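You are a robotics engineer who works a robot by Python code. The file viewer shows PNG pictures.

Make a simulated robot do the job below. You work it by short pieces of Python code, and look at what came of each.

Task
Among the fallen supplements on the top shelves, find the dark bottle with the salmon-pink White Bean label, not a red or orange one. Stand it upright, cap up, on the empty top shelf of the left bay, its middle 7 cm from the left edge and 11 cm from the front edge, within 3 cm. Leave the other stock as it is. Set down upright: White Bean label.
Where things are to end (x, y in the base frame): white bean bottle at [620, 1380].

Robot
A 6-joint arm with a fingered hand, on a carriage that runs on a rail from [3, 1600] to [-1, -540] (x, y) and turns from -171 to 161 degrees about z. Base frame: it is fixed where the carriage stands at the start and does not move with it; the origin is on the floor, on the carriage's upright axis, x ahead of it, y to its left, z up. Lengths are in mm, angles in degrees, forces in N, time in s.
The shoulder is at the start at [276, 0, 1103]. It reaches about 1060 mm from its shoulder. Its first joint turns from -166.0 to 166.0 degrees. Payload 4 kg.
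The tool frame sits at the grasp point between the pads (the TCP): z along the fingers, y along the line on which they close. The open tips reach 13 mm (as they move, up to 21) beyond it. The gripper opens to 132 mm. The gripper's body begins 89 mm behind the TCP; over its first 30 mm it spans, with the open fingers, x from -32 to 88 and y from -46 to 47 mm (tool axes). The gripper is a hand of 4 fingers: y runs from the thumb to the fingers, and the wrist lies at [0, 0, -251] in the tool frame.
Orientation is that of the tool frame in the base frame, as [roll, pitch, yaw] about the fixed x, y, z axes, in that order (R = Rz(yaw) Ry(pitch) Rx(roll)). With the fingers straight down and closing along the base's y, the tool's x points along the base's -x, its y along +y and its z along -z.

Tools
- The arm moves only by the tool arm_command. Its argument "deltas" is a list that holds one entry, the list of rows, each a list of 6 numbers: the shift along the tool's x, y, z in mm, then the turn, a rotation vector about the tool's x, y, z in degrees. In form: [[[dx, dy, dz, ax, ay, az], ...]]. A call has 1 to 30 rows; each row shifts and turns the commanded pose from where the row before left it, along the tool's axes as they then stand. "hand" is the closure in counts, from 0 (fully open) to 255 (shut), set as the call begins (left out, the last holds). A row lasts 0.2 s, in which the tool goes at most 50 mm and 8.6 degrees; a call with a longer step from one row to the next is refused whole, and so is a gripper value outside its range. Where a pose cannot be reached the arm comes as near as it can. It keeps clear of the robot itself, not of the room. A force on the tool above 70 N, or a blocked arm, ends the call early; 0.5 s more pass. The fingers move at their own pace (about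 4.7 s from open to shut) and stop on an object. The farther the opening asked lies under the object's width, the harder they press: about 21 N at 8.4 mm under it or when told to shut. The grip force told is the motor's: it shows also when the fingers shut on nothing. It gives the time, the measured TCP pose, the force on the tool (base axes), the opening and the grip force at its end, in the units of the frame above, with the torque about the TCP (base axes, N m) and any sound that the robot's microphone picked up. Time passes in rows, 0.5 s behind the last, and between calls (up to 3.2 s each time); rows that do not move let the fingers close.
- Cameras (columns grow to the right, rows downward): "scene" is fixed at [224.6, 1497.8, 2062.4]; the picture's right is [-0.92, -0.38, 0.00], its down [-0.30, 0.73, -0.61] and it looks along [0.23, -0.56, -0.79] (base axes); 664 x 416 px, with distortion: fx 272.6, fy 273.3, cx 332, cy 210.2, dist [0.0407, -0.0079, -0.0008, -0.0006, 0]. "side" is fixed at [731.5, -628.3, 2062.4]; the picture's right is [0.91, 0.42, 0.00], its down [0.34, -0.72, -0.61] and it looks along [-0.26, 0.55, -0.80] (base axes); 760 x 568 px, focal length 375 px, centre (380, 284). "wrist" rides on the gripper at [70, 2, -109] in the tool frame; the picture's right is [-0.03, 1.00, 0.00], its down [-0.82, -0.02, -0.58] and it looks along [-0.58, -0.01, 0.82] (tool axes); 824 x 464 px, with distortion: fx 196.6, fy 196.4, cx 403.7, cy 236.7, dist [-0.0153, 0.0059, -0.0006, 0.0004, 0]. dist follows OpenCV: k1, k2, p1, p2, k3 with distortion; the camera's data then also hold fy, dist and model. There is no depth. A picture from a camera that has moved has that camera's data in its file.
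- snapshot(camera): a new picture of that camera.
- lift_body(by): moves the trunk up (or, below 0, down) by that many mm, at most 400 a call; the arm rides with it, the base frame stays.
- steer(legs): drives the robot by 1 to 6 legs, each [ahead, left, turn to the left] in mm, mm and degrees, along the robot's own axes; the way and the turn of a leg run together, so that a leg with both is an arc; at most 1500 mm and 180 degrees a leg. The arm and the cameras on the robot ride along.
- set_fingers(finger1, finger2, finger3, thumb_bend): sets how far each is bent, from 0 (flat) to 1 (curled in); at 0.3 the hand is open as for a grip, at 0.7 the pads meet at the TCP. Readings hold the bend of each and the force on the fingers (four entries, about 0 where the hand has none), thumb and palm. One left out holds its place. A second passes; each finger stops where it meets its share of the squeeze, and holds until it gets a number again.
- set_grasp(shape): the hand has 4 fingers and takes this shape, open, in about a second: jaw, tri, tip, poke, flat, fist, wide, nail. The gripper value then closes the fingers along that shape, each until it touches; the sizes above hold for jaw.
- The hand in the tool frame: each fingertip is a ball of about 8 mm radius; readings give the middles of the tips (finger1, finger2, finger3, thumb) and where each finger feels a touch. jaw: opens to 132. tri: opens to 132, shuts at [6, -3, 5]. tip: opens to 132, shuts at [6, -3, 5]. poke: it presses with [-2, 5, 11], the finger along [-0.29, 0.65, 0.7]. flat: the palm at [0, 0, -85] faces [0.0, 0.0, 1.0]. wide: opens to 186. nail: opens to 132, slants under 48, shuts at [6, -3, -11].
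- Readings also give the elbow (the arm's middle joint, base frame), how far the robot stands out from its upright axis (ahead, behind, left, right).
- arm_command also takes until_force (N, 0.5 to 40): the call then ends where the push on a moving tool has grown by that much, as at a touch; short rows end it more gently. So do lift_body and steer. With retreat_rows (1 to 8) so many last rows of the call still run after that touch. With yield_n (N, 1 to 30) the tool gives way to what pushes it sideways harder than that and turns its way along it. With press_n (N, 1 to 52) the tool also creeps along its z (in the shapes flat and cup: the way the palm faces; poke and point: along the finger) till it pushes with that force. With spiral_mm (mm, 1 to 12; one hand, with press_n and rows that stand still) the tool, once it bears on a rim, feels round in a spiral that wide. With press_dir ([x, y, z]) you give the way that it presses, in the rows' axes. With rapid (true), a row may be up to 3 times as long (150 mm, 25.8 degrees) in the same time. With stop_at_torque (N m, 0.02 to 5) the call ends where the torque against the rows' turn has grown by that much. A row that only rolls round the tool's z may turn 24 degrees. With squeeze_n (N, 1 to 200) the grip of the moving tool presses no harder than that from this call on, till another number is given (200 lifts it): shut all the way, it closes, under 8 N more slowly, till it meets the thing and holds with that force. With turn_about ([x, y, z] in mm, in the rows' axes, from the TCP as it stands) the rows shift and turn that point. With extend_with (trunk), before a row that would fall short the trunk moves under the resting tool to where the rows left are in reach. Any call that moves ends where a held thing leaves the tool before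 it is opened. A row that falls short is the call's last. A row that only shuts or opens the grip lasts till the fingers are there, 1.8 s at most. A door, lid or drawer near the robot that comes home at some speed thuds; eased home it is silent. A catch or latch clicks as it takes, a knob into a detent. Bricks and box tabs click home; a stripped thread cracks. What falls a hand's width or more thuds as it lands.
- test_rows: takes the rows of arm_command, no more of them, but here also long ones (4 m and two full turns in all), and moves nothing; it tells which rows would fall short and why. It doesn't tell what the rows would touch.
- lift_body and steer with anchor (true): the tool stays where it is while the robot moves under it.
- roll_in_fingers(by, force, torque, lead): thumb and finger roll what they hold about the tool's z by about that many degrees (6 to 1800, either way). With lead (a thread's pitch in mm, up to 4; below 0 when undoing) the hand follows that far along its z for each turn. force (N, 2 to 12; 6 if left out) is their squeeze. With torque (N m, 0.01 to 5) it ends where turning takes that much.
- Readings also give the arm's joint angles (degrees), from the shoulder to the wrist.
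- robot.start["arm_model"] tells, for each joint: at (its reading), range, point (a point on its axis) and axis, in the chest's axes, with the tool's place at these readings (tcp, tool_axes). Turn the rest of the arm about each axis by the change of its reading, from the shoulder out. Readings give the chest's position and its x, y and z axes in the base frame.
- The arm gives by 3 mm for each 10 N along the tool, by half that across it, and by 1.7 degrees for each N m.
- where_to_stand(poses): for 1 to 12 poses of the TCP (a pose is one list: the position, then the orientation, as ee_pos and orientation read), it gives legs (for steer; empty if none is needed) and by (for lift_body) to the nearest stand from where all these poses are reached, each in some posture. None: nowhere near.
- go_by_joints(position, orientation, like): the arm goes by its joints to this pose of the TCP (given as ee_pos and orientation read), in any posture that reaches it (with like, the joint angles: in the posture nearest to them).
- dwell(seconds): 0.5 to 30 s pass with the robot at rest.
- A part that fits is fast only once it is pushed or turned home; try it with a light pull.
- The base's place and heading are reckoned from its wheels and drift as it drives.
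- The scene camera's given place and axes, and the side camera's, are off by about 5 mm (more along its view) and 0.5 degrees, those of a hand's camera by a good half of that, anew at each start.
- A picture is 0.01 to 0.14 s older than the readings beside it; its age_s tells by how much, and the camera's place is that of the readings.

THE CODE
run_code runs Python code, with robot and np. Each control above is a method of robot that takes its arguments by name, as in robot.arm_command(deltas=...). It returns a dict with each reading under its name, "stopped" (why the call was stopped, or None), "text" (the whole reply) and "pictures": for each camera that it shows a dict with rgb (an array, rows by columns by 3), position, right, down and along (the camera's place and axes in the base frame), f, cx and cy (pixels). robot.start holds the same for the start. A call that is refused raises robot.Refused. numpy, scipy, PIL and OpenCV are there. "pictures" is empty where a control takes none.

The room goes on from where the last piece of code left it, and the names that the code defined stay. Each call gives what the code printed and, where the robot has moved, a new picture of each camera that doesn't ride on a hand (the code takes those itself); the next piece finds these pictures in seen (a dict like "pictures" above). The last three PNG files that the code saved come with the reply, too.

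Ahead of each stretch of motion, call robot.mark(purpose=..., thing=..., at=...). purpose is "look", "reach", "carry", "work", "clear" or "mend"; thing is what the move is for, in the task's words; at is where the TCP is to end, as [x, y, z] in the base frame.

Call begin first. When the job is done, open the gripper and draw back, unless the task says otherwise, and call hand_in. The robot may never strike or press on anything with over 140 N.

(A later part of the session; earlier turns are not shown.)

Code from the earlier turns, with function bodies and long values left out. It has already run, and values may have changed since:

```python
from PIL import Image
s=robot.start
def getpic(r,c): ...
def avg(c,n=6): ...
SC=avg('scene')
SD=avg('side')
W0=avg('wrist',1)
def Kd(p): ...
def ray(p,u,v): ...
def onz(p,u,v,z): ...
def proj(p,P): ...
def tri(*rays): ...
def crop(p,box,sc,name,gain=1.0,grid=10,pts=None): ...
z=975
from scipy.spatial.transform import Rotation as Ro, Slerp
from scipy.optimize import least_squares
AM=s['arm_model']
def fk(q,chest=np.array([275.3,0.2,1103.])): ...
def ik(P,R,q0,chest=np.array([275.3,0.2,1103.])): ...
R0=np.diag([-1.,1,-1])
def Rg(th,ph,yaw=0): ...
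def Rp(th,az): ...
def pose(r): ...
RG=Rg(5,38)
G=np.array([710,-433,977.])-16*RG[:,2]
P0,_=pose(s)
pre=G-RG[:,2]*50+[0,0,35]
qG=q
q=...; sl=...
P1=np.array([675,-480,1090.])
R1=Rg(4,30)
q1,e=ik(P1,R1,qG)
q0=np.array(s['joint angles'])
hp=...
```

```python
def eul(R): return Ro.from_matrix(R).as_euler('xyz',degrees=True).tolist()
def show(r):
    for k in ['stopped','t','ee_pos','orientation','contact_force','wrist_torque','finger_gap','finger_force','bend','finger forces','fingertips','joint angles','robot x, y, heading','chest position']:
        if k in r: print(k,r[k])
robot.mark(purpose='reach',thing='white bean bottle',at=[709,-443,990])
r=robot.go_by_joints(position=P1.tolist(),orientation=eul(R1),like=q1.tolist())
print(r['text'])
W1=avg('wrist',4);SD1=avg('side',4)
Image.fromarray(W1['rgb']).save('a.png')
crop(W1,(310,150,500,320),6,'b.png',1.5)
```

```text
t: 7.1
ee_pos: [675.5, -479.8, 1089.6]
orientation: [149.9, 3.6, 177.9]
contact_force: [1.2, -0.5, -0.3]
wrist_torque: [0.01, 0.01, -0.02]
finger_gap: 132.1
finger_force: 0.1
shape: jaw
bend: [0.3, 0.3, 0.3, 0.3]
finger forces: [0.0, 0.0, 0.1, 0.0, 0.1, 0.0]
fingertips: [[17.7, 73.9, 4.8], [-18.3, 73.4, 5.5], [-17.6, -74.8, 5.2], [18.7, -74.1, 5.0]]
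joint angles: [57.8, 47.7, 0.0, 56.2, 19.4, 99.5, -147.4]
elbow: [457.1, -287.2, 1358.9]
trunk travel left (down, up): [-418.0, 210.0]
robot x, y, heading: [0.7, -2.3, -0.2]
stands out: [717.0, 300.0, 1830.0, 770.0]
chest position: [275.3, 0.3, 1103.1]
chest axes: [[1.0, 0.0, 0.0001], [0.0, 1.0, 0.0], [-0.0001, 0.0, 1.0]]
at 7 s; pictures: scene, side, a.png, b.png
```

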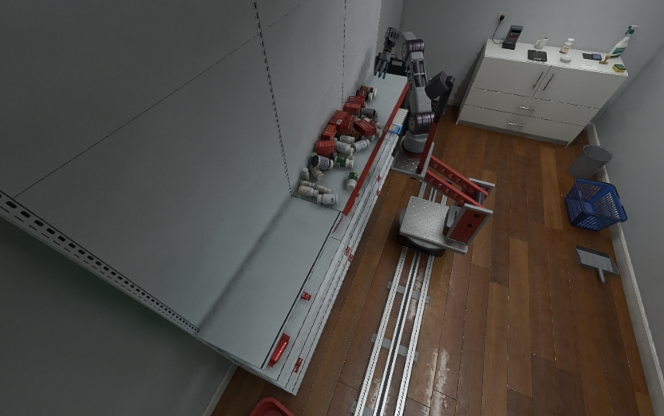

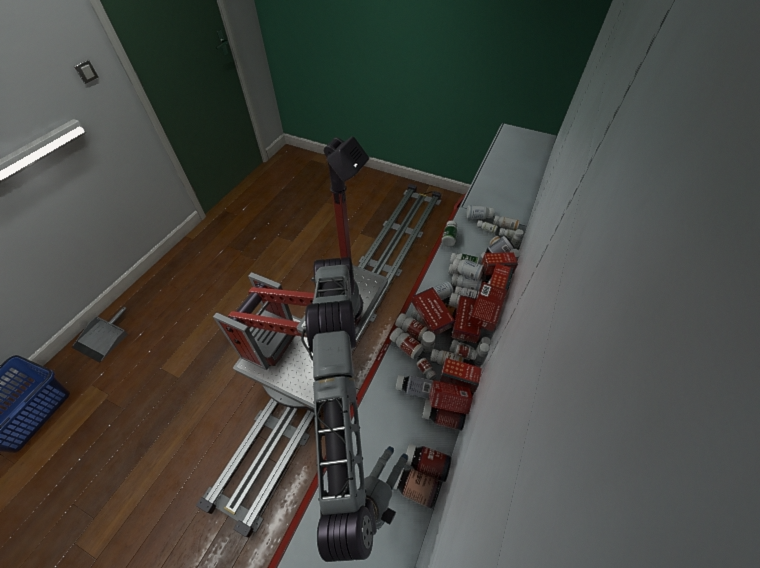

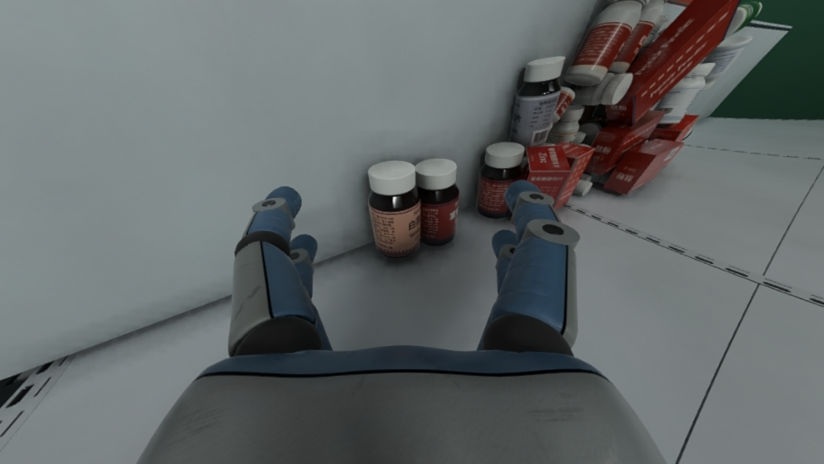

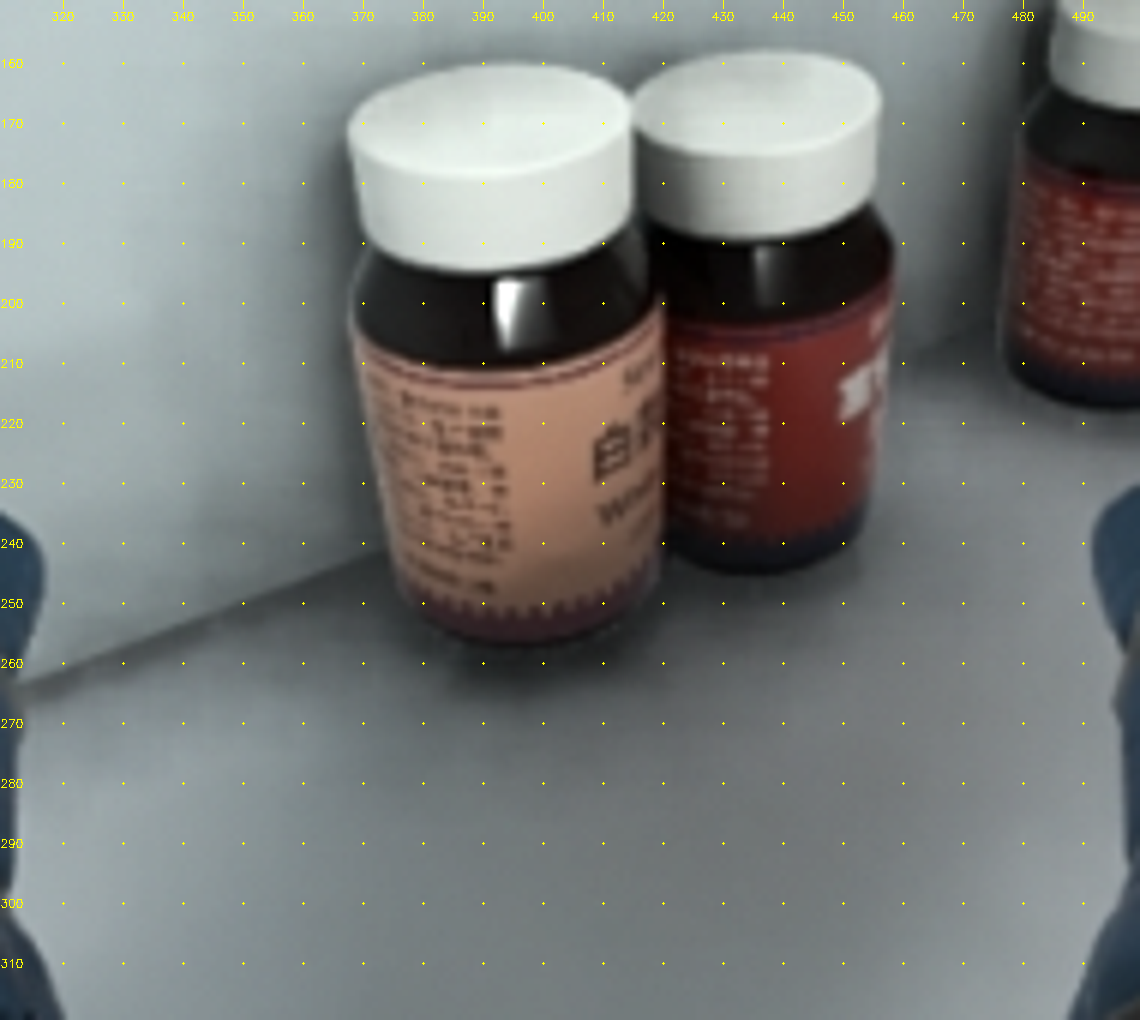

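```python
def px(box,sc,l): return np.array([[box[0]+x/sc-.5,box[1]+y/sc-.5] for x,y in l])
def circ(c,a,r,n=180):
    a=a/np.linalg.norm(a);u=np.cross(a,[0.01,0.3,1]);u/=np.linalg.norm(u);v=np.cross(a,u);t=np.linspace(0,2*np.pi,n)
    return c+r*(np.outer(np.cos(t),u)+np.outer(np.sin(t),v))
def dcurve(pts,cur):
    A=cur[:-1];D=cur[1:]-A;out=[]
    for p in pts:
        t=np.clip(((p-A)*D).sum(1)/(D*D).sum(1),0,1);out.append(np.linalg.norm(A+D*t[:,None]-p,axis=1).min())
    return np.array(out)
def sil(p,pts,c,a,r):
    out=[]
    for u,v in pts:
        o,d=ray(p,u,v);n=np.cross(d,a);n/=np.linalg.norm(n);out.append(abs((c-o)@n)-r)
    return np.array(out)
b=(310,150)
T1=dict(top=px(b,6,[(348,130),(510,63),(633,115),(470,177),(400,86),(590,79),(380,161),(570,162)]),cb=px(b,6,[(365,232),(420,262),(490,271),(570,255),(628,217)]),sh=px(b,6,[(356,315),(400,353),(490,371),(580,355),(660,305)]),sil=px(b,6,[(353,315),(372,450),(391,565),(665,330),(665,530)]),lb=px(b,6,[(402,597),(450,635),(520,646),(600,627),(655,575)]))
Rd1=dict(top=px(b,6,[(634,105),(770,49),(881,100),(740,156),(680,67),(850,67),(830,140),(670,143)]),cb=px(b,6,[(650,212),(690,233),(740,240),(810,228),(866,197)]),sh=px(b,6,[(680,316),(750,323),(820,311),(880,274)]),sil=px(b,6,[(895,270),(880,400),(868,500)]),lb=px(b,6,[(680,560),(750,574),(820,560),(860,525)]))
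def resid(x,obs,Rb):
    c=x[:3];a=np.array([np.cos(x[3]),np.sin(x[3]),0]);out=[]
    for p,T in obs:
        if 'top' in T: out+=[dcurve(T['top'],proj(p,circ(c,a,x[4])))]
        if 'cb' in T: out+=[dcurve(T['cb'],proj(p,circ(c+a*x[5],a,x[4])))]
        if 'sh' in T: out+=[dcurve(T['sh'],proj(p,circ(c+a*x[6],a,Rb)))]
        if 'lb' in T: out+=[.3*dcurve(T['lb'],proj(p,circ(c+a*x[7],a,Rb)))]
        if 'sil' in T: out+=[sil(p,T['sil'],c,a,Rb)]
    return np.concatenate(out)
for Rb in (32.5,33.3):
  for T,x0 in ((T1,[679,-434,977,0.03,27.5,20,38,115]),(Rd1,[690,-371,977,0.09,27.5,20,36,112])):
    o=least_squares(resid,x0,args=([(W1,T)],Rb),x_scale=[1,1,1,.01,1,1,1,1]);print(Rb,o.x,np.degrees(o.x[3]).round(1),np.sqrt(np.mean(o.fun**2)).round(2))
P,R=pose(r)
tips=P+np.array(r['fingertips'])@R.T
pts=[]
for t in tips: pts+=list(proj(W1,circ(t,t-W1['position'],8,40)))
crop(W1,(240,170,590,290),4,'a.png',1.6,20,pts)
pts=[]
for t in tips: pts+=list(proj(SD1,circ(t,t-SD1['position'],8,20)))
pts+=list(proj(SD1,P-251*R[:,2]))
crop(SD1,(300,430,460,568),7,'b.png',1.6,10,pts)
for uv in [(312,264.3),(372,241.5),(70,353),(225,297)]: print(onz(W1,*uv,944))
```

```text
32.5 [ 677.5 -434.7  985.7    0.    26.4   17.5   34.3  107.2] 1.2 0.39
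32.5 [ 689.6 -368.4  979.1    0.1   26.5   18.9   35.8  112.6] 4.8 0.31
33.3 [ 679.4 -432.4  981.     0.    27.1   17.9   35.2  109.8] 1.2 0.39
33.3 [ 691.8 -364.5  974.3    0.1   27.2   19.3   36.6  115.2] 4.8 0.31
[ 805.4 -552.3  944. ]
[ 804.5 -458.   944. ]
[ 803.9 -782.2  944. ]
[ 805.8 -658.4  944. ]
at 7 s; pictures: a.png, b.png
```

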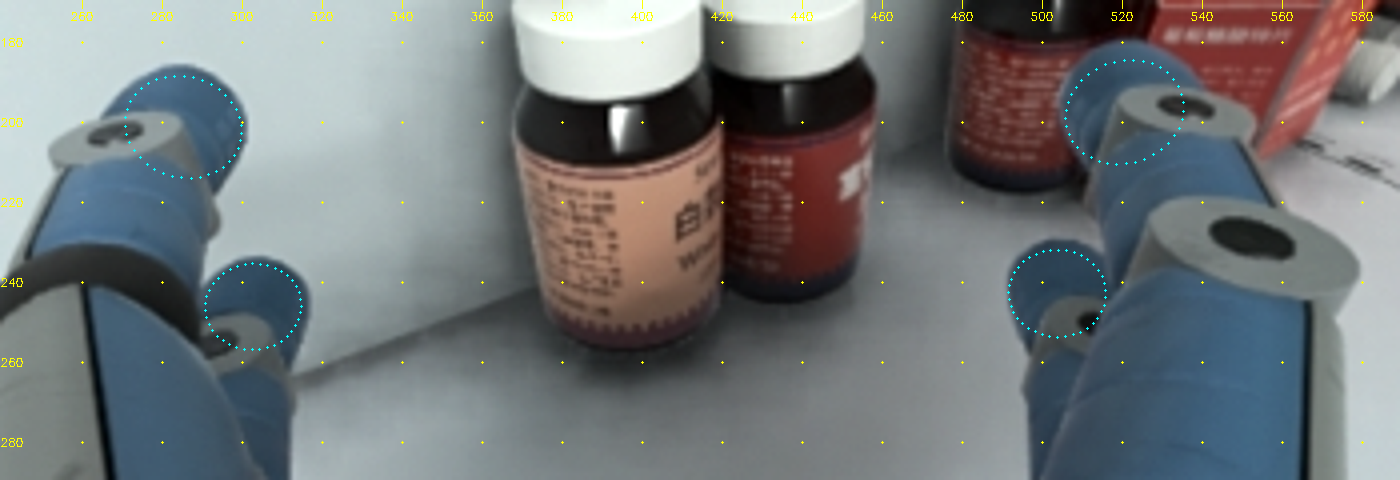

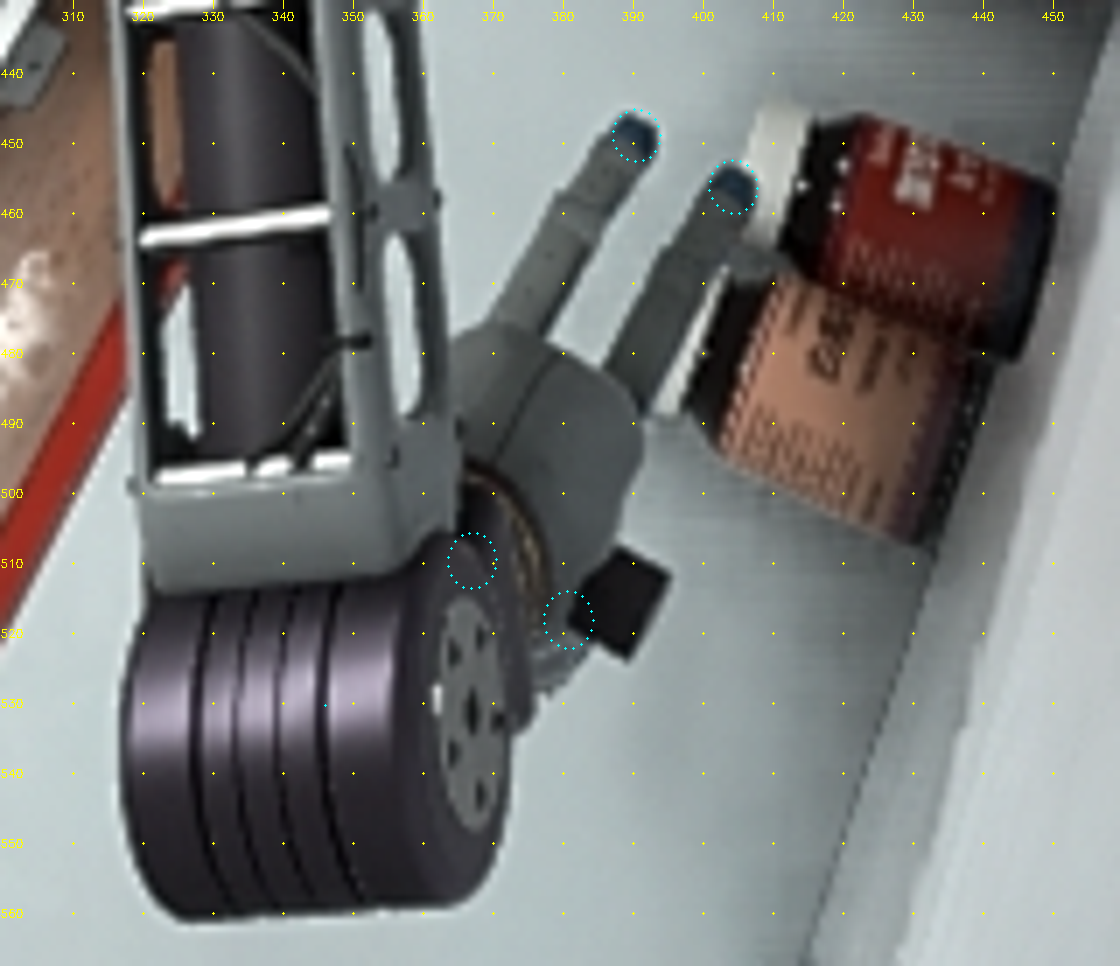

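```python
def rows_from(poses,P,R):
    rows=[]
    for p,q in poses:
        rows.append(np.r_[R.T@(p-P),np.degrees(Ro.from_matrix(R.T@q).as_rotvec())].tolist());P,R=p,q
    return rows
def line(P,R,P2,R2,n,ease=True):
    sl=Slerp([0,1],Ro.from_matrix([R,R2]));ts=np.arange(1,n+1)/n
    if ease: ts=np.clip(ts*ts*(3-2*ts),0,1)
    return [(P+(P2-P)*t,sl(t).as_matrix()) for t in ts]
CMD=[P1.copy(),R1.copy()]
def move(P2,R2,n,**kw):
    rr=robot.arm_command(deltas=[rows_from(line(CMD[0],CMD[1],P2,R2,n),*CMD)],**kw);CMD[:]=[np.array(P2,float),R2];return rr
RG=Rg(4,37,1.5);C=np.array([711,-431.5,979.])
r=move(C-58*RG[:,2],RG,8,hand=100);show(r)
W2=avg('wrist',4)
crop(W2,(300,130,510,330),6,'a.png',1.5)
```

```text
stopped None
t 9.1
ee_pos [708.3, -464.7, 1025.7]
orientation [143.3, 3.2, 179.2]
contact_force [0.0, -0.2, 0.5]
wrist_torque [-0.02, -0.01, 0.01]
finger_gap 80.6
finger_force 0.1
bend [0.46, 0.46, 0.46, 0.46]
finger forces [0.0, 0.1, 0.0, 0.0, 0.1, 0.0]
fingertips [[18.5, 48.2, 5.1], [-18.3, 47.7, 4.8], [-17.3, -48.1, 5.1], [17.7, -47.5, 5.3]]
joint angles [55.8, 56.3, 0.0, 51.6, 22.8, 101.2, -147.5]
robot x, y, heading [0.7, -2.3, -0.2]
chest position [275.4, 0.2, 1103.0]
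at 9 s; pictures: scene, side, a.png
```

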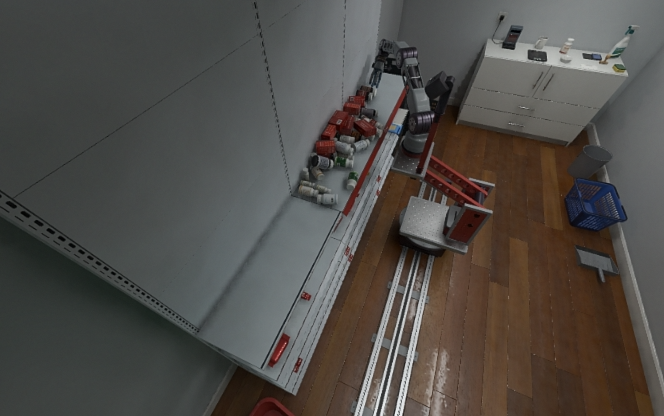

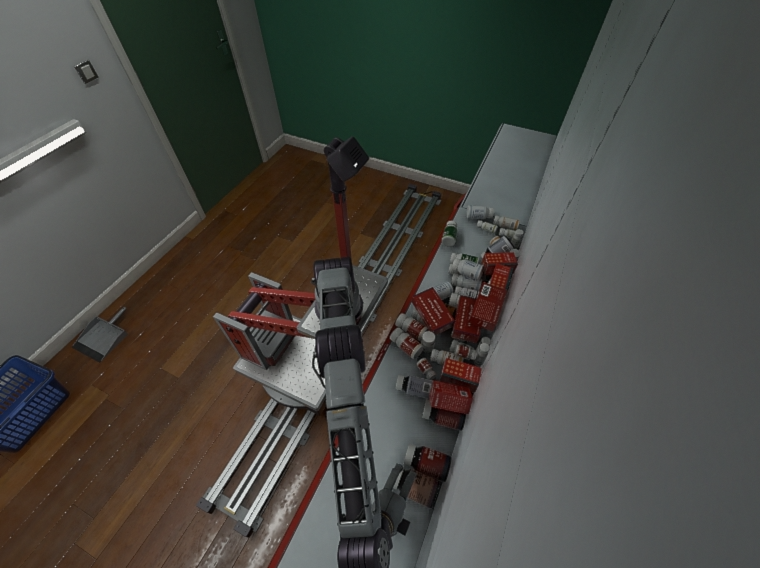

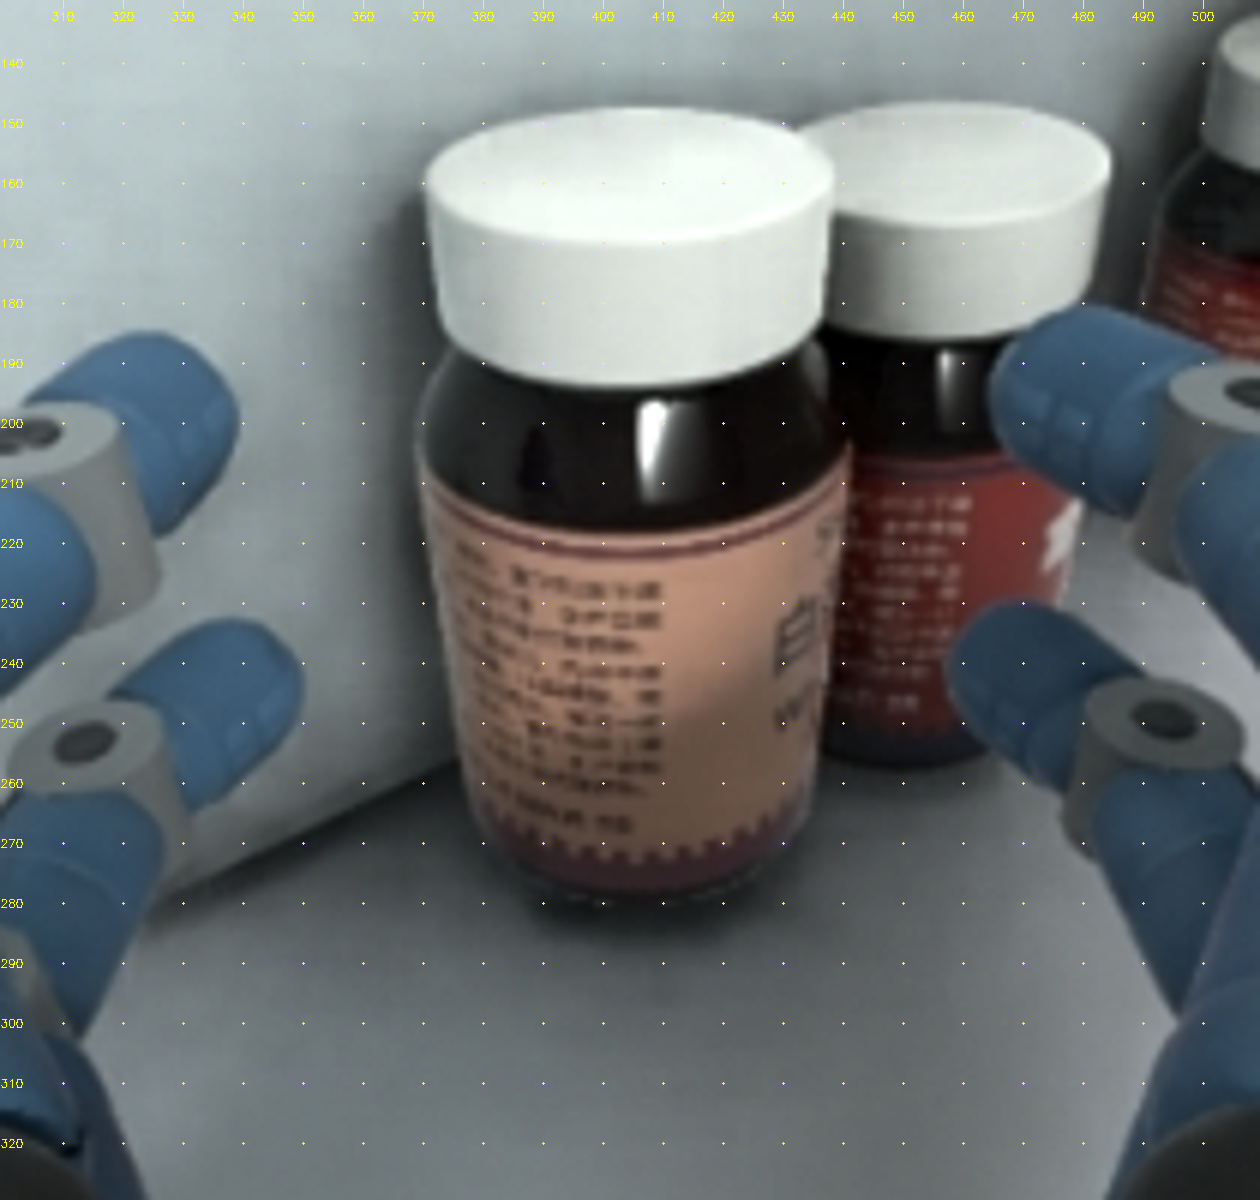

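```python
b=(300,130)
T2=dict(top=px(b,6,[(426,178),(650,107),(834,176),(620,242),(500,127),(780,128),(480,222),(780,219)]),cb=px(b,6,[(445,333),(520,372),(630,387),(740,372),(812,330)]),sh=px(b,6,[(424,468),(500,513),(630,534),(760,508),(846,447)]),sil=px(b,6,[(419,470),(442,620),(468,780),(850,470),(833,640),(815,780)]),lb=px(b,6,[(490,835),(560,880),(640,891),(730,875),(795,822)]))
Rd2=dict(top=px(b,6,[(810,127),(950,101),(1111,160),(930,227),(1060,117),(1060,207),(850,217),(870,108)]),cb=px(b,6,[(830,324),(880,337),(940,340),(1010,332)]),sh=px(b,6,[(860,455),(920,459),(990,452)]),sil=px(b,6,[(1078,530),(1066,600)]),lb=px(b,6,[(830,758),(900,771),(970,763)]))
fit={}
for n,obs,x0 in (('T',[(W1,T1),(W2,T2)],[679,-432,979,0.03,27.5,18,36,112,33.5]),('R',[(W1,Rd1),(W2,Rd2)],[690,-367,977,0.09,27,19,36,112,33])):
    o=least_squares(lambda x:resid(x[:8],obs,x[8]),x0,x_scale=[1,1,1,.01,1,1,1,1,1]);fit[n]=o.x;print(n,o.x,np.degrees(o.x[3]).round(1),np.sqrt(np.mean(o.fun**2)).round(2),'shelf',o.x[2]-o.x[8])
P,R=pose(r)
def ontoolx(p,u,v,x):
    o,d=ray(p,u,v);o=R.T@(o-P);d=R.T@d;return o+d*(x-o[0])/d[0]
for uv in px(b,6,[(1163,720),(85,741)]): print(ontoolx(W2,*uv,-8))
for uv in px(b,6,[(1260,392),(22,435)]): print(ontoolx(W2,*uv,28))
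tips=P+np.array(r['fingertips'])@R.T
pts=[]
for t in tips: pts+=list(proj(W2,circ(t,t-W2['position'],8,40)))
crop(W2,(210,140,610,370),3,'a.png',1.6,20,pts)
```

```text
T [ 677.6 -434.5  985.1    0.    26.1   17.6   34.5  105.8   32.2] 1.4 0.43 shelf 952.8832595669958
R [ 686.6 -374.3  985.8    0.1   25.7   17.9   35.   108.4   31.4] 5.6 0.37 shelf 954.427316075337
[ -8.   55.1 -13.8]
[ -8.  -57.7 -13.7]
[ 28.   55.2 -12.9]
[ 28.  -51.9 -15.9]
at 9 s; pictures: a.png
```

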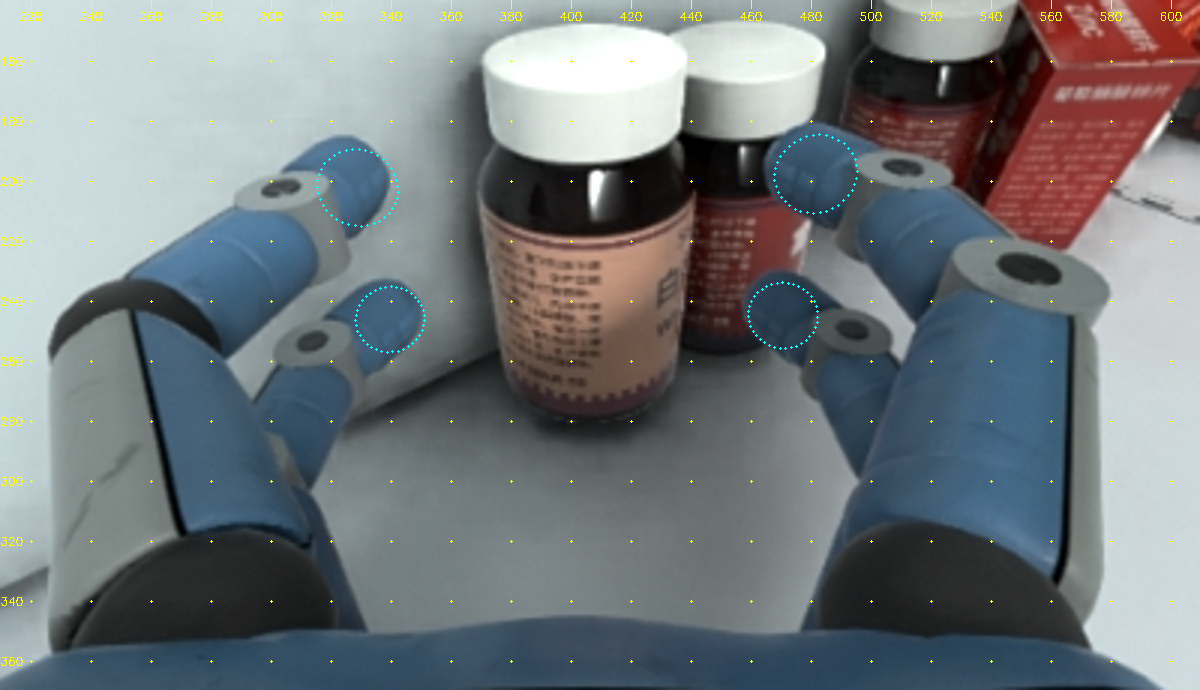

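```python
RG=Rg(3.5,36,1.4);C=np.array([706,-433.5,985.4])
G=C-(5+5.7)*RG[:,2]
robot.mark(purpose='reach',thing='white bean bottle',at=G.tolist())
r=move(G,RG,10,hand=112,until_force=3);show(r)
W3=avg('wrist',4)
crop(W3,(300,130,510,330),6,'a.png',1.5)
```

```text
stopped None
t 11.4
ee_pos [705.8, -440.9, 994.0]
orientation [143.9, 3.0, 179.2]
contact_force [-0.4, -1.4, -0.1]
wrist_torque [0.0, -0.02, 0.03]
finger_gap 73.4
finger_force 0.1
bend [0.48, 0.48, 0.48, 0.48]
finger forces [0.0, 0.1, 0.0, 0.1, 0.1, 0.0]
fingertips [[17.8, 44.8, 4.5], [-17.7, 43.8, 4.4], [-17.9, -45.3, 4.8], [18.4, -45.3, 5.8]]
joint angles [54.6, 53.5, 0.0, 62.1, 22.5, 93.4, -149.3]
robot x, y, heading [0.7, -2.3, -0.2]
chest position [275.3, 0.2, 1103.0]
at 11 s; pictures: scene, side, a.png
```

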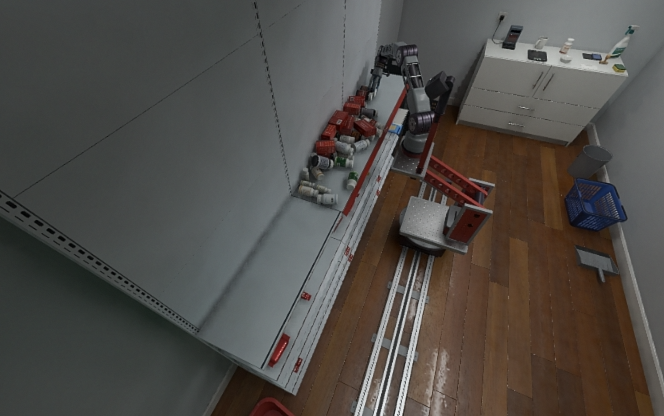

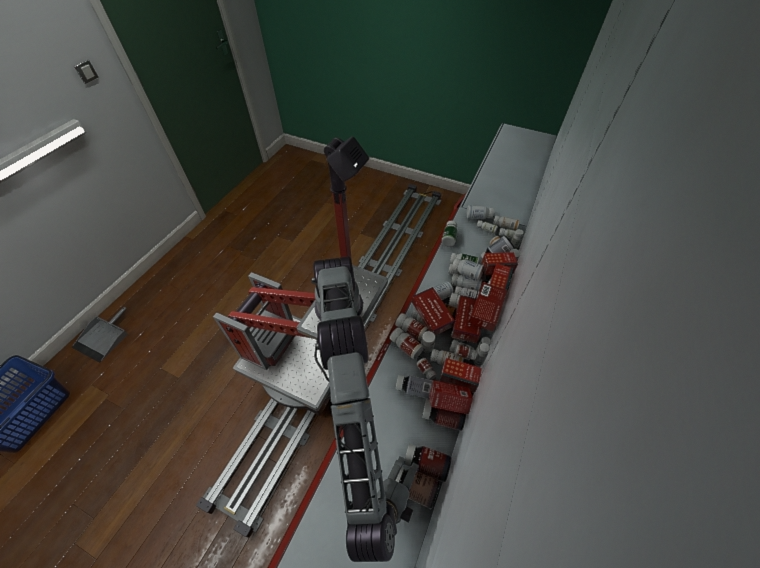

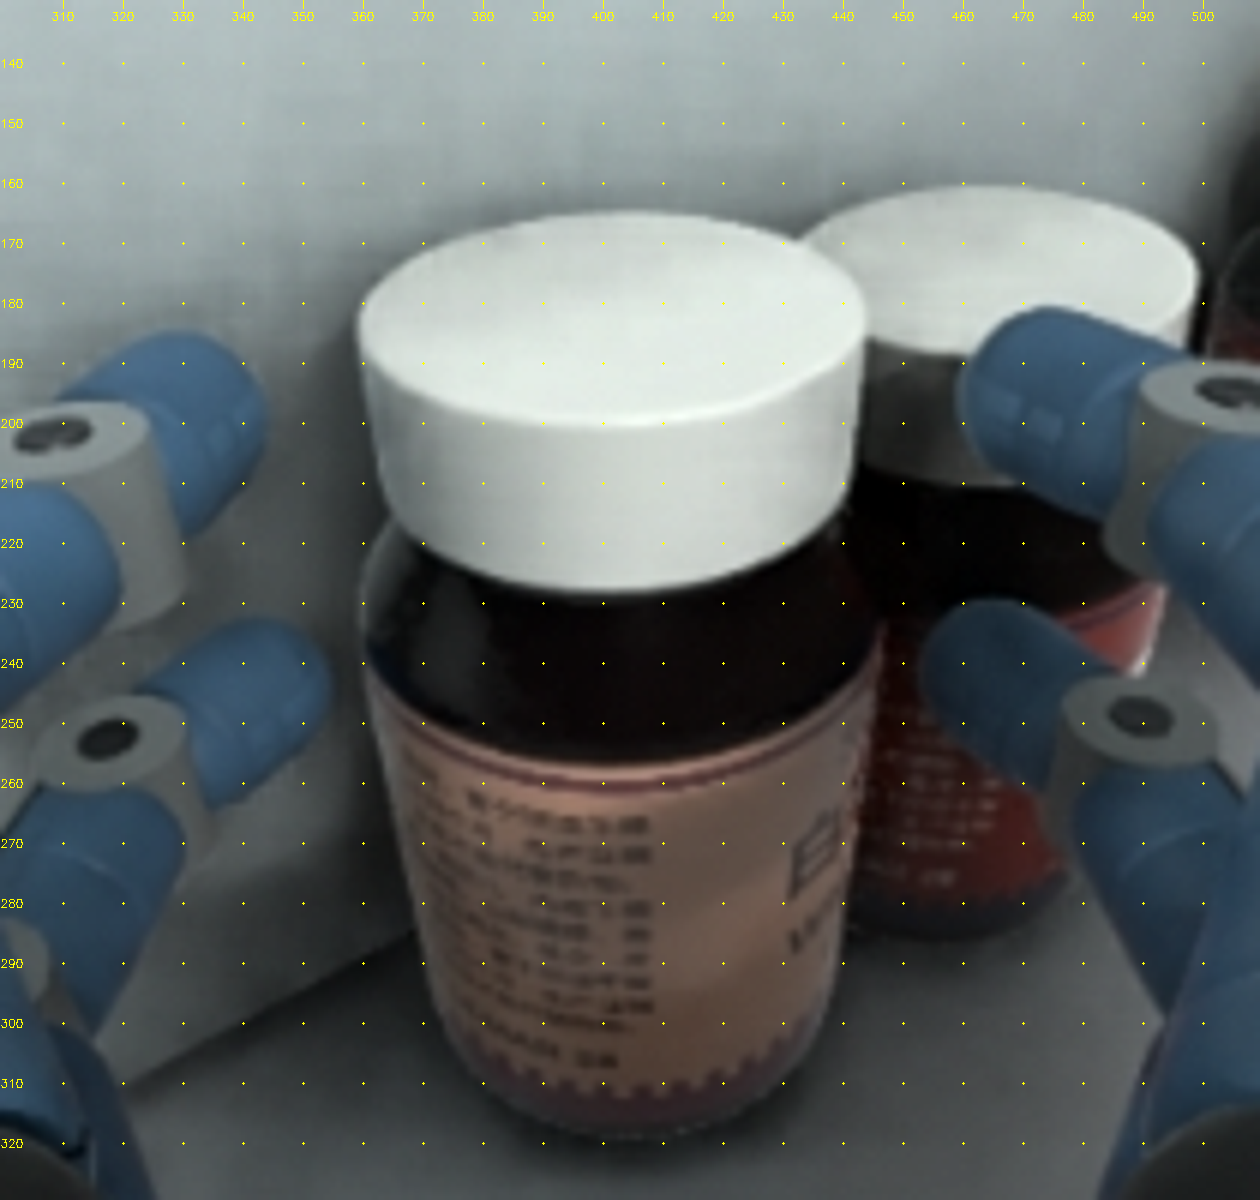

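```python
b=(300,130)
T3=dict(top=px(b,6,[(358,325),(630,210),(867,315),(600,427),(430,248),(800,248),(420,391),(800,386),(520,219),(720,218)]),cb=px(b,6,[(390,508),(470,567),(600,593),(740,569),(835,510)]),sh=px(b,6,[(368,660),(460,735),(610,765),(760,732),(872,655)]),sil=px(b,6,[(365,660),(400,830),(440,1000),(882,650),(858,810),(834,980)]),lb=px(b,6,[(470,1060),(540,1112),(630,1129),(730,1106),(800,1050)]))
Rd3=dict(top=px(b,6,[(810,240),(880,200),(990,185),(1120,207),(1199,275),(940,353),(880,343)]),cb=px(b,6,[(865,462),(920,481),(980,488)]),sh=px(b,6,[(1070,613),(1140,590)]),sil=px(b,6,[(1165,600),(1150,660)]),lb=px(b,6,[(870,925),(940,941),(1020,925)]))
for n,obs in (('T',[(W1,T1),(W2,T2),(W3,T3)]),('R',[(W1,Rd1),(W2,Rd2),(W3,Rd3)])):
    o=least_squares(lambda x:resid(x[:8],obs,x[8]),fit[n],x_scale=[1,1,1,.01,1,1,1,1,1]);fit[n]=o.x;print(n,o.x,np.degrees(o.x[3]).round(1),np.sqrt(np.mean(o.fun**2)).round(2),'shelf',o.x[2]-o.x[8])
P,R=pose(r)
print('cap top in tool',R.T@(fit['T'][:3]-P))
for t in P+np.array(r['fingertips'])@R.T:
    o=[]
    for n in 'TR':
        x=fit[n];a=np.array([np.cos(x[3]),np.sin(x[3]),0]);v=t-x[:3];al=v@a;v=v-al*a;o+=[n,round(al,1),round(np.linalg.norm(v),1),R.T@v]
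    print(t,*o)
```

```text
T [ 677.5 -435.8  986.9    0.    25.5   17.3   33.8  103.8   31.5] 1.4 0.61 shelf 955.3927673443552
R [ 686.6 -376.   987.     0.1   25.    17.7   34.4  107.    30.9] 6.1 0.67 shelf 956.1400781992346
cap top in tool [28.7  0.5  7.4]
[ 687.4 -401.8 1015.8] T 10.7 44.4 [-0.2 44.3 -3.6] R -2.0 38.6 [ -4.6  -3.8 -38.1]
[ 722.8 -403.2 1017.1] T 46.1 43.7 [-0.4 43.3 -6. ] R 33.2 43.1 [ -5.3  -7.2 -42.2]
[ 724.8 -474.9  964.4] T 46.3 46.2 [ -0.4 -45.8  -5.6] R 27.4 104.9 [-11.2 -95.9 -41.2]
[ 688.6 -473.8  961.7] T 10.1 45.9 [ -0.2 -45.8  -2.2] R -8.4 100.7 [-10.4 -93.5 -36.1]
at 11 s; pictures: none, as the robot has not moved
```

```python
G2=G+2*RG[:,2]
robot.mark(purpose='reach',thing='white bean bottle',at=G2.tolist())
r=robot.arm_command(deltas=[[[0,0,1,0,0,0]]*2+[[0]*6]*3],hand=255,squeeze_n=18);CMD[0]=G2
print(r['text'])
W4=avg('wrist',4)
crop(W4,(300,130,510,330),6,'a.png',1.5)
```

```text
t: 13.8
ee_pos: [704.6, -439.6, 993.6]
orientation: [143.9, 3.1, 179.2]
contact_force: [-0.4, 0.9, 2.2]
mean force: [-0.34, 0.2, 2.42]
wrist_torque: [0.01, -0.05, -0.03]
finger_gap: 50.2
finger_force: 18.3
shape: jaw
bend: [0.56, 0.53, 0.53, 0.56]
finger forces: [15.8, 15.3, 14.5, 0.0, 14.6, 0.1]
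fingertips: [[18.2, 31.4, 5.8], [-17.7, 36.3, 4.9], [-18.9, -36.3, 5.3], [17.6, -30.5, 5.2]]
touch: [[18.4, 26.2, 6.6], [-18.6, 31.5, 6.4], [-17.9, -31.8, 6.1], [18.3, -26.3, 5.9]]
joint angles: [54.7, 53.4, 0.0, 62.4, 22.5, 93.1, -149.5]
elbow: [488.3, -295.8, 1322.1]
joints allow a turn about the tool's z of: [320.0, -20.0]
trunk travel left (down, up): [-418.0, 210.0]
robot x, y, heading: [0.7, -2.3, -0.2]
stands out: [750.0, 300.0, 1830.0, 770.0]
chest position: [275.3, 0.2, 1103.0]
chest axes: [[1.0, 0.0, 0.0001], [0.0, 1.0, 0.0], [-0.0001, 0.0, 1.0]]
at 14 s; pictures: scene, side, a.png
```

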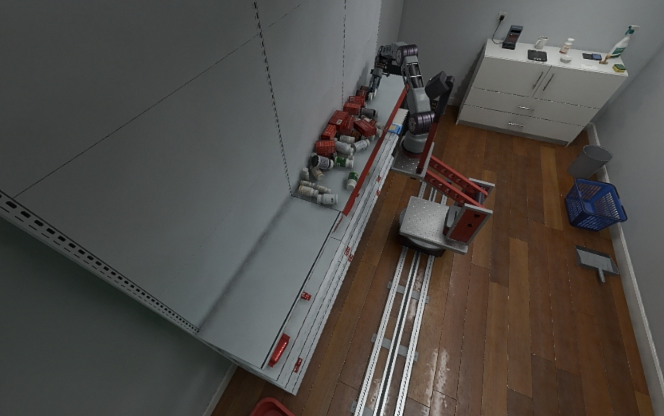

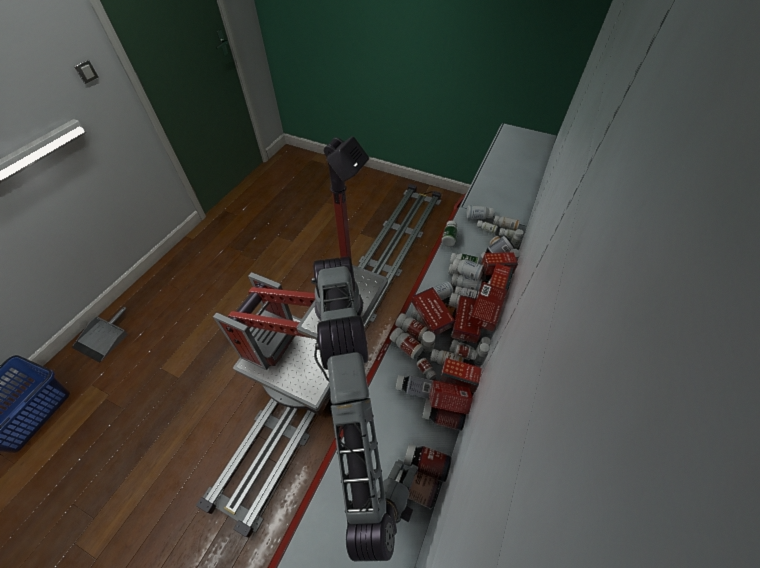

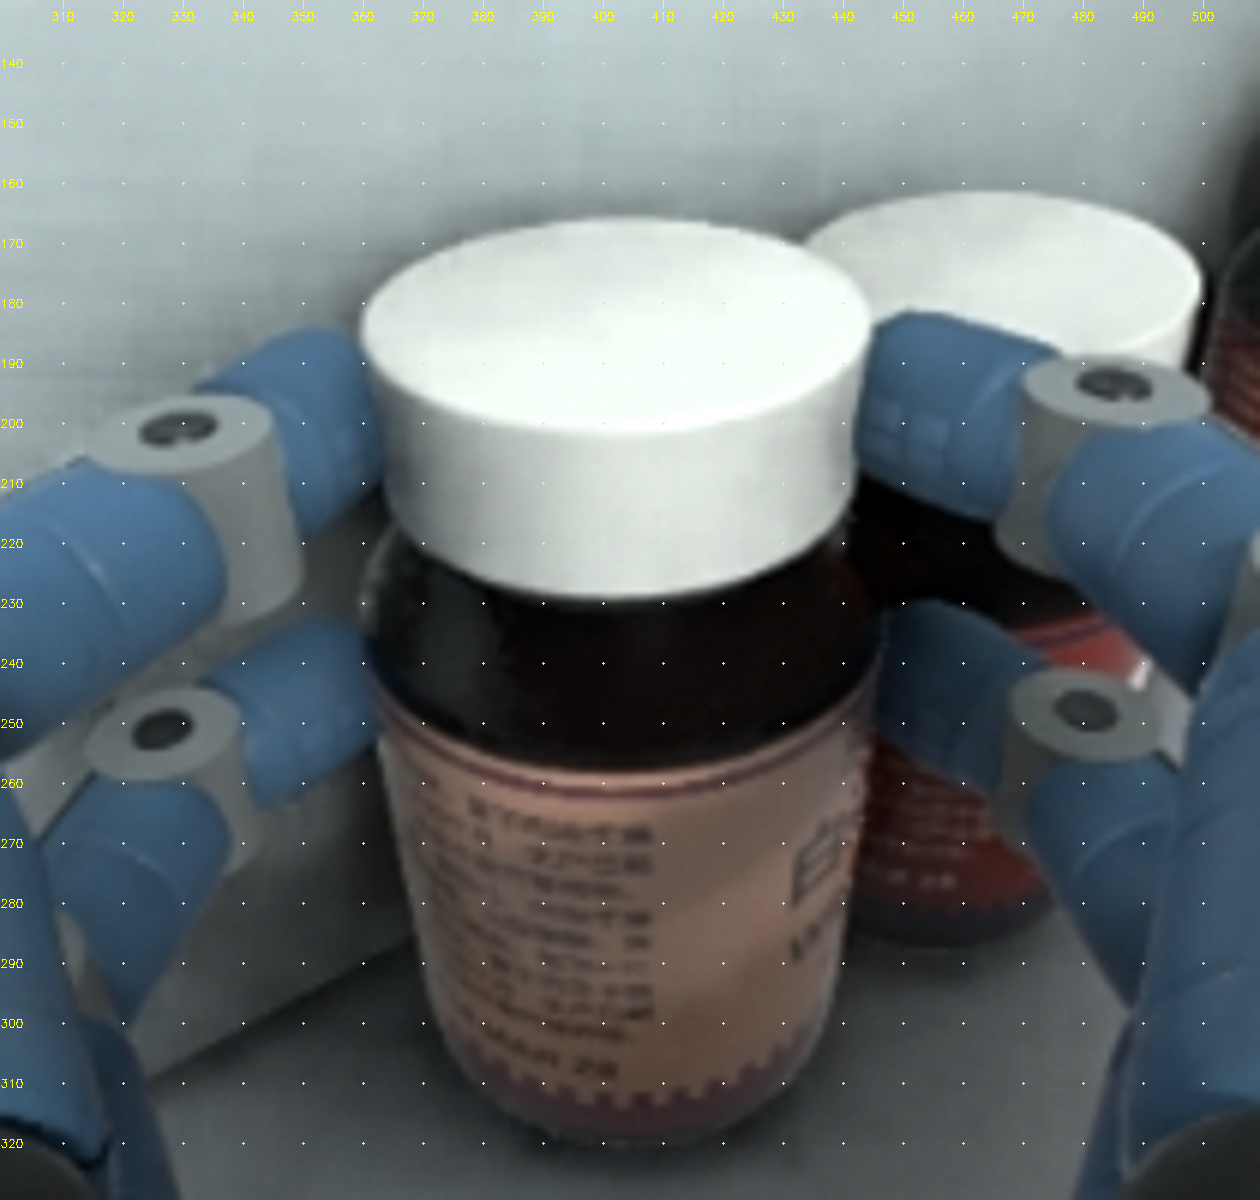

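```python
robot.mark(purpose='carry',thing='white bean bottle',at=[620,1380,1040])
r=move(G2+[-22,-14,62],RG,6);show(r)
W5=avg('wrist',4)
crop(W5,(300,130,510,330),6,'a.png',1.5)
A=CMD[0].copy();B=np.array([620,630,1135.]);RP=Rp(3.5,75)
c1=np.array([610,-440,1290.]);c2=np.array([620,380,1290.])
n=30;sl=Slerp([0,1],Ro.from_matrix([RG,RP]))
u=np.linspace(0,1,600)[:,None];bz=(1-u)**3*A+3*u*(1-u)**2*c1+3*u*u*(1-u)*c2+u**3*B
L=np.r_[0,np.cumsum(np.linalg.norm(np.diff(bz,axis=0),axis=1))]
v=np.minimum(1,np.minimum(np.arange(1,n+1),np.arange(n,0,-1))/5);fr=np.cumsum(v)/v.sum()
path=[];q=r['joint angles']
for f in fr:
    p=np.array([np.interp(f*L[-1],L,bz[:,i]) for i in range(3)]);w=min(1,f/.8);w=.5*w+.5*w*w*(3-2*w);Rr=sl(w).as_matrix();path.append((p,Rr))
    q,e=ik(p,Rr,q);base=circ(p+Rr@[-88,0,14],Rr[:,0],33,20)
    print(p,q,e,'base minz',base[:,2].min().round(),'maxx',base[:,0].max().round(),'wrist',fk(q)[2][5])
rows=rows_from(path,*CMD)
print(np.linalg.norm(np.array(rows)[:,:3],axis=1).max(),np.linalg.norm(np.array(rows)[:,3:],axis=1).max())
print(robot.test_rows(deltas=[rows])['text'])
for a_,b_ in [((338.5,121.5),(486,290)),((316,140.5),(513,252.5)),((334,140.5),(485,252.5))]: print('heap',tri(ray(SC,*a_),ray(SD,*b_)))
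```

```text
stopped None
t 15.5
ee_pos [684.1, -452.1, 1054.7]
orientation [143.8, 2.8, 179.3]
contact_force [0.0, 0.5, -1.2]
wrist_torque [0.0, 0.07, 0.0]
finger_gap 50.2
finger_force 18.6
bend [0.56, 0.53, 0.53, 0.56]
finger forces [15.3, 13.8, 14.3, 0.0, 15.1, 0.1]
fingertips [[18.2, 31.4, 5.8], [-17.7, 36.3, 4.9], [-18.1, -37.2, 4.6], [17.8, -30.9, 5.2]]
joint angles [56.7, 50.0, 0.0, 59.4, 21.7, 99.8, -148.7]
robot x, y, heading [0.7, -2.3, -0.2]
chest position [275.4, 0.2, 1103.0]
[ 680.9 -451.8 1063. ] [  56.7   49.7    0.    58.8   21.6  101.  -148. ] 0.0 base minz 1023.0 maxx 771.0 wrist [ 669.9 -600.4 1265.3]
[ 675.7 -447.9 1079.8] [  56.9   48.5    0.    58.8   21.6  102.8 -146.7] 0.0 base minz 1038.0 maxx 765.0 wrist [ 666.1 -598.4 1280.8]
[ 668.4 -436.8 1103.4] [  56.8   46.1    0.    60.1   21.8  104.9 -144.6] 0.0 base minz 1060.0 maxx 758.0 wrist [ 661.2 -590.5 1302.1]
[ 660.2 -414.3 1130.4] [  56.4   42.4    0.    63.4   22.2  106.6 -141.5] 0.0 base minz 1083.0 maxx 751.0 wrist [ 656.3 -572.9 1325.3]
[ 652.1 -378.9 1157.1] [  55.3   37.6    0.    68.9   23.1  107.8 -137. ] 0.0 base minz 1105.0 maxx 744.0 wrist [ 652.5 -544.3 1346.3]
[ 645.8 -339.2 1177.7] [  53.8   33.1    0.    74.7   24.4  108.5 -131.8] 0.0 base minz 1121.0 maxx 739.0 wrist [ 650.3 -512.3 1359.8]
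[ 640.9 -297.4 1193.8] [  52.    28.8    0.    80.6   26.2  109.  -126.2] 0.0 base minz 1132.0 maxx 734.0 wrist [ 649.1 -478.7 1367.7]
[ 636.9 -254.3 1206.7] [  50.    25.     0.    86.4   28.6  109.1 -120.1] 0.0 base minz 1139.0 maxx 730.0 wrist [ 648.  -444.1 1370.9]
[ 633.6 -210.4 1216.9] [  47.8   21.3    0.    92.1   31.4  109.  -113.6] 0.0 base minz 1144.0 maxx 726.0 wrist [ 646.5 -408.9 1370.4]
[ 630.9 -166.  1225. ] [  45.3   18.     0.    97.8   34.8  108.5 -106.9] 0.0 base minz 1147.0 maxx 722.0 wrist [ 644.3 -373.1 1366.8]
[ 628.6 -121.4 1231.4] [  42.6   14.8    0.   103.4   38.7  107.5 -100.2] 0.0 base minz 1148.0 maxx 717.0 wrist [ 641.2 -336.5 1360.6]
[ 626.7  -76.5 1236.2] [ 39.6  11.8   0.  108.9  43.1 106.  -93.5] 0.0 base minz 1149.0 maxx 712.0 wrist [ 636.9 -299.  1352.4]
[ 625.1  -31.5 1239.6] [ 36.2   8.9   0.  114.4  48.  104.  -86.9] 0.0 base minz 1149.0 maxx 707.0 wrist [ 631.4 -260.6 1342.7]
[ 623.8   13.6 1241.7] [ 32.3   6.2   0.  119.7  53.3 101.3 -80.7] 0.0 base minz 1148.0 maxx 701.0 wrist [ 624.8 -221.  1331.8]
[ 622.7   58.8 1242.7] [ 27.8   3.8   0.  124.8  59.3  98.  -74.9] 0.0 base minz 1147.0 maxx 695.0 wrist [ 617.3 -180.2 1320.1]
[ 621.8  103.9 1242.5] [ 22.6   1.6   0.  129.6  65.8  94.  -69.8] 0.0 base minz 1146.0 maxx 689.0 wrist [ 608.9 -138.3 1308.1]
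[ 621.1  149.1 1241.3] [ 16.4  -0.1   0.  133.9  73.1  89.4 -65.4] 0.0 base minz 1145.0 maxx 683.0 wrist [ 600.   -95.3 1295.9]
[ 620.6  194.2 1238.9] [  9.3  -1.2   0.  137.5  81.1  84.2 -62.1] 0.0 base minz 1143.0 maxx 676.0 wrist [ 591.   -51.3 1283.8]
[ 620.1  239.2 1235.5] [  1.3  -1.5   0.  140.2  90.1  78.8 -60.1] 0.0 base minz 1140.0 maxx 671.0 wrist [ 582.1   -6.5 1271.8]
[ 619.8  284.2 1231. ] [ -7.4  -0.9   0.  142.  100.   73.6 -59.7] 0.0 base minz 1137.0 maxx 665.0 wrist [ 573.6   38.9 1259.9]
[ 619.7  329.  1225.2] [-16.2   0.9   0.  142.6 110.6  69.  -60.7] 0.0 base minz 1133.0 maxx 661.0 wrist [ 565.8   84.6 1248.2]
[ 619.6  373.6 1218.2] [-24.6   3.6   0.  141.9 121.2  65.7 -62.8] 0.0 base minz 1127.0 maxx 657.0 wrist [ 559.1  130.4 1236.4]
[ 619.5  418.  1209.7] [-32.1   7.1   0.  140.  130.5  63.3 -65.5] 0.0 base minz 1119.0 maxx 654.0 wrist [ 554.6  175.7 1225.1]
[ 619.6  462.  1199.7] [-38.2  11.    0.  136.6 137.   61.4 -68.6] 0.0 base minz 1109.0 maxx 654.0 wrist [ 554.7  219.7 1215. ]
[ 619.7  505.6 1187.7] [-43.3  15.4   0.  132.7 142.7  60.  -71.3] 0.0 base minz 1097.0 maxx 655.0 wrist [ 554.8  263.3 1203.1]
[ 619.8  548.4 1173.5] [-47.6  20.    0.  128.3 147.5  58.8 -73.6] 0.0 base minz 1083.0 maxx 655.0 wrist [ 554.9  306.1 1188.8]
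[ 619.9  581.9 1160. ] [-50.5  23.9   0.  124.4 150.8  58.1 -75.2] 0.0 base minz 1069.0 maxx 655.0 wrist [ 555.   339.7 1175.3]
[ 620.   606.4 1148.3] [-52.4  26.9   0.  121.4 153.   57.6 -76.2] 0.0 base minz 1058.0 maxx 655.0 wrist [ 555.   364.1 1163.7]
[ 620.   622.3 1139.6] [-53.6  29.    0.  119.4 154.4  57.4 -76.9] 0.0 base minz 1049.0 maxx 655.0 wrist [ 555.1  380.  1155. ]
[ 620.  630. 1135.] [-54.2  30.1   0.  118.4 155.   57.3 -77.2] 0.0 base minz 1044.0 maxx 655.0 wrist [ 555.1  387.7 1150.3]
45.17189325980977 6.571527871658311
every row is in reach
fingertips at the last pose, as now bent (base frame): [[651.0, 628.0, 1153.0], [655.0, 625.0, 1117.0], [585.0, 644.0, 1117.0], [591.0, 644.0, 1153.0]]
heap (array([ 734.9,  166.8, 1084.7]), [np.float64(3.4), np.float64(3.4)])
heap (array([ 782.9,  374.2, 1079.2]), [np.float64(2.7), np.float64(2.7)])
heap (array([ 691.9,  333.1, 1077.6]), [np.float64(0.8), np.float64(0.8)])
at 15 s; pictures: scene, side, a.png
```

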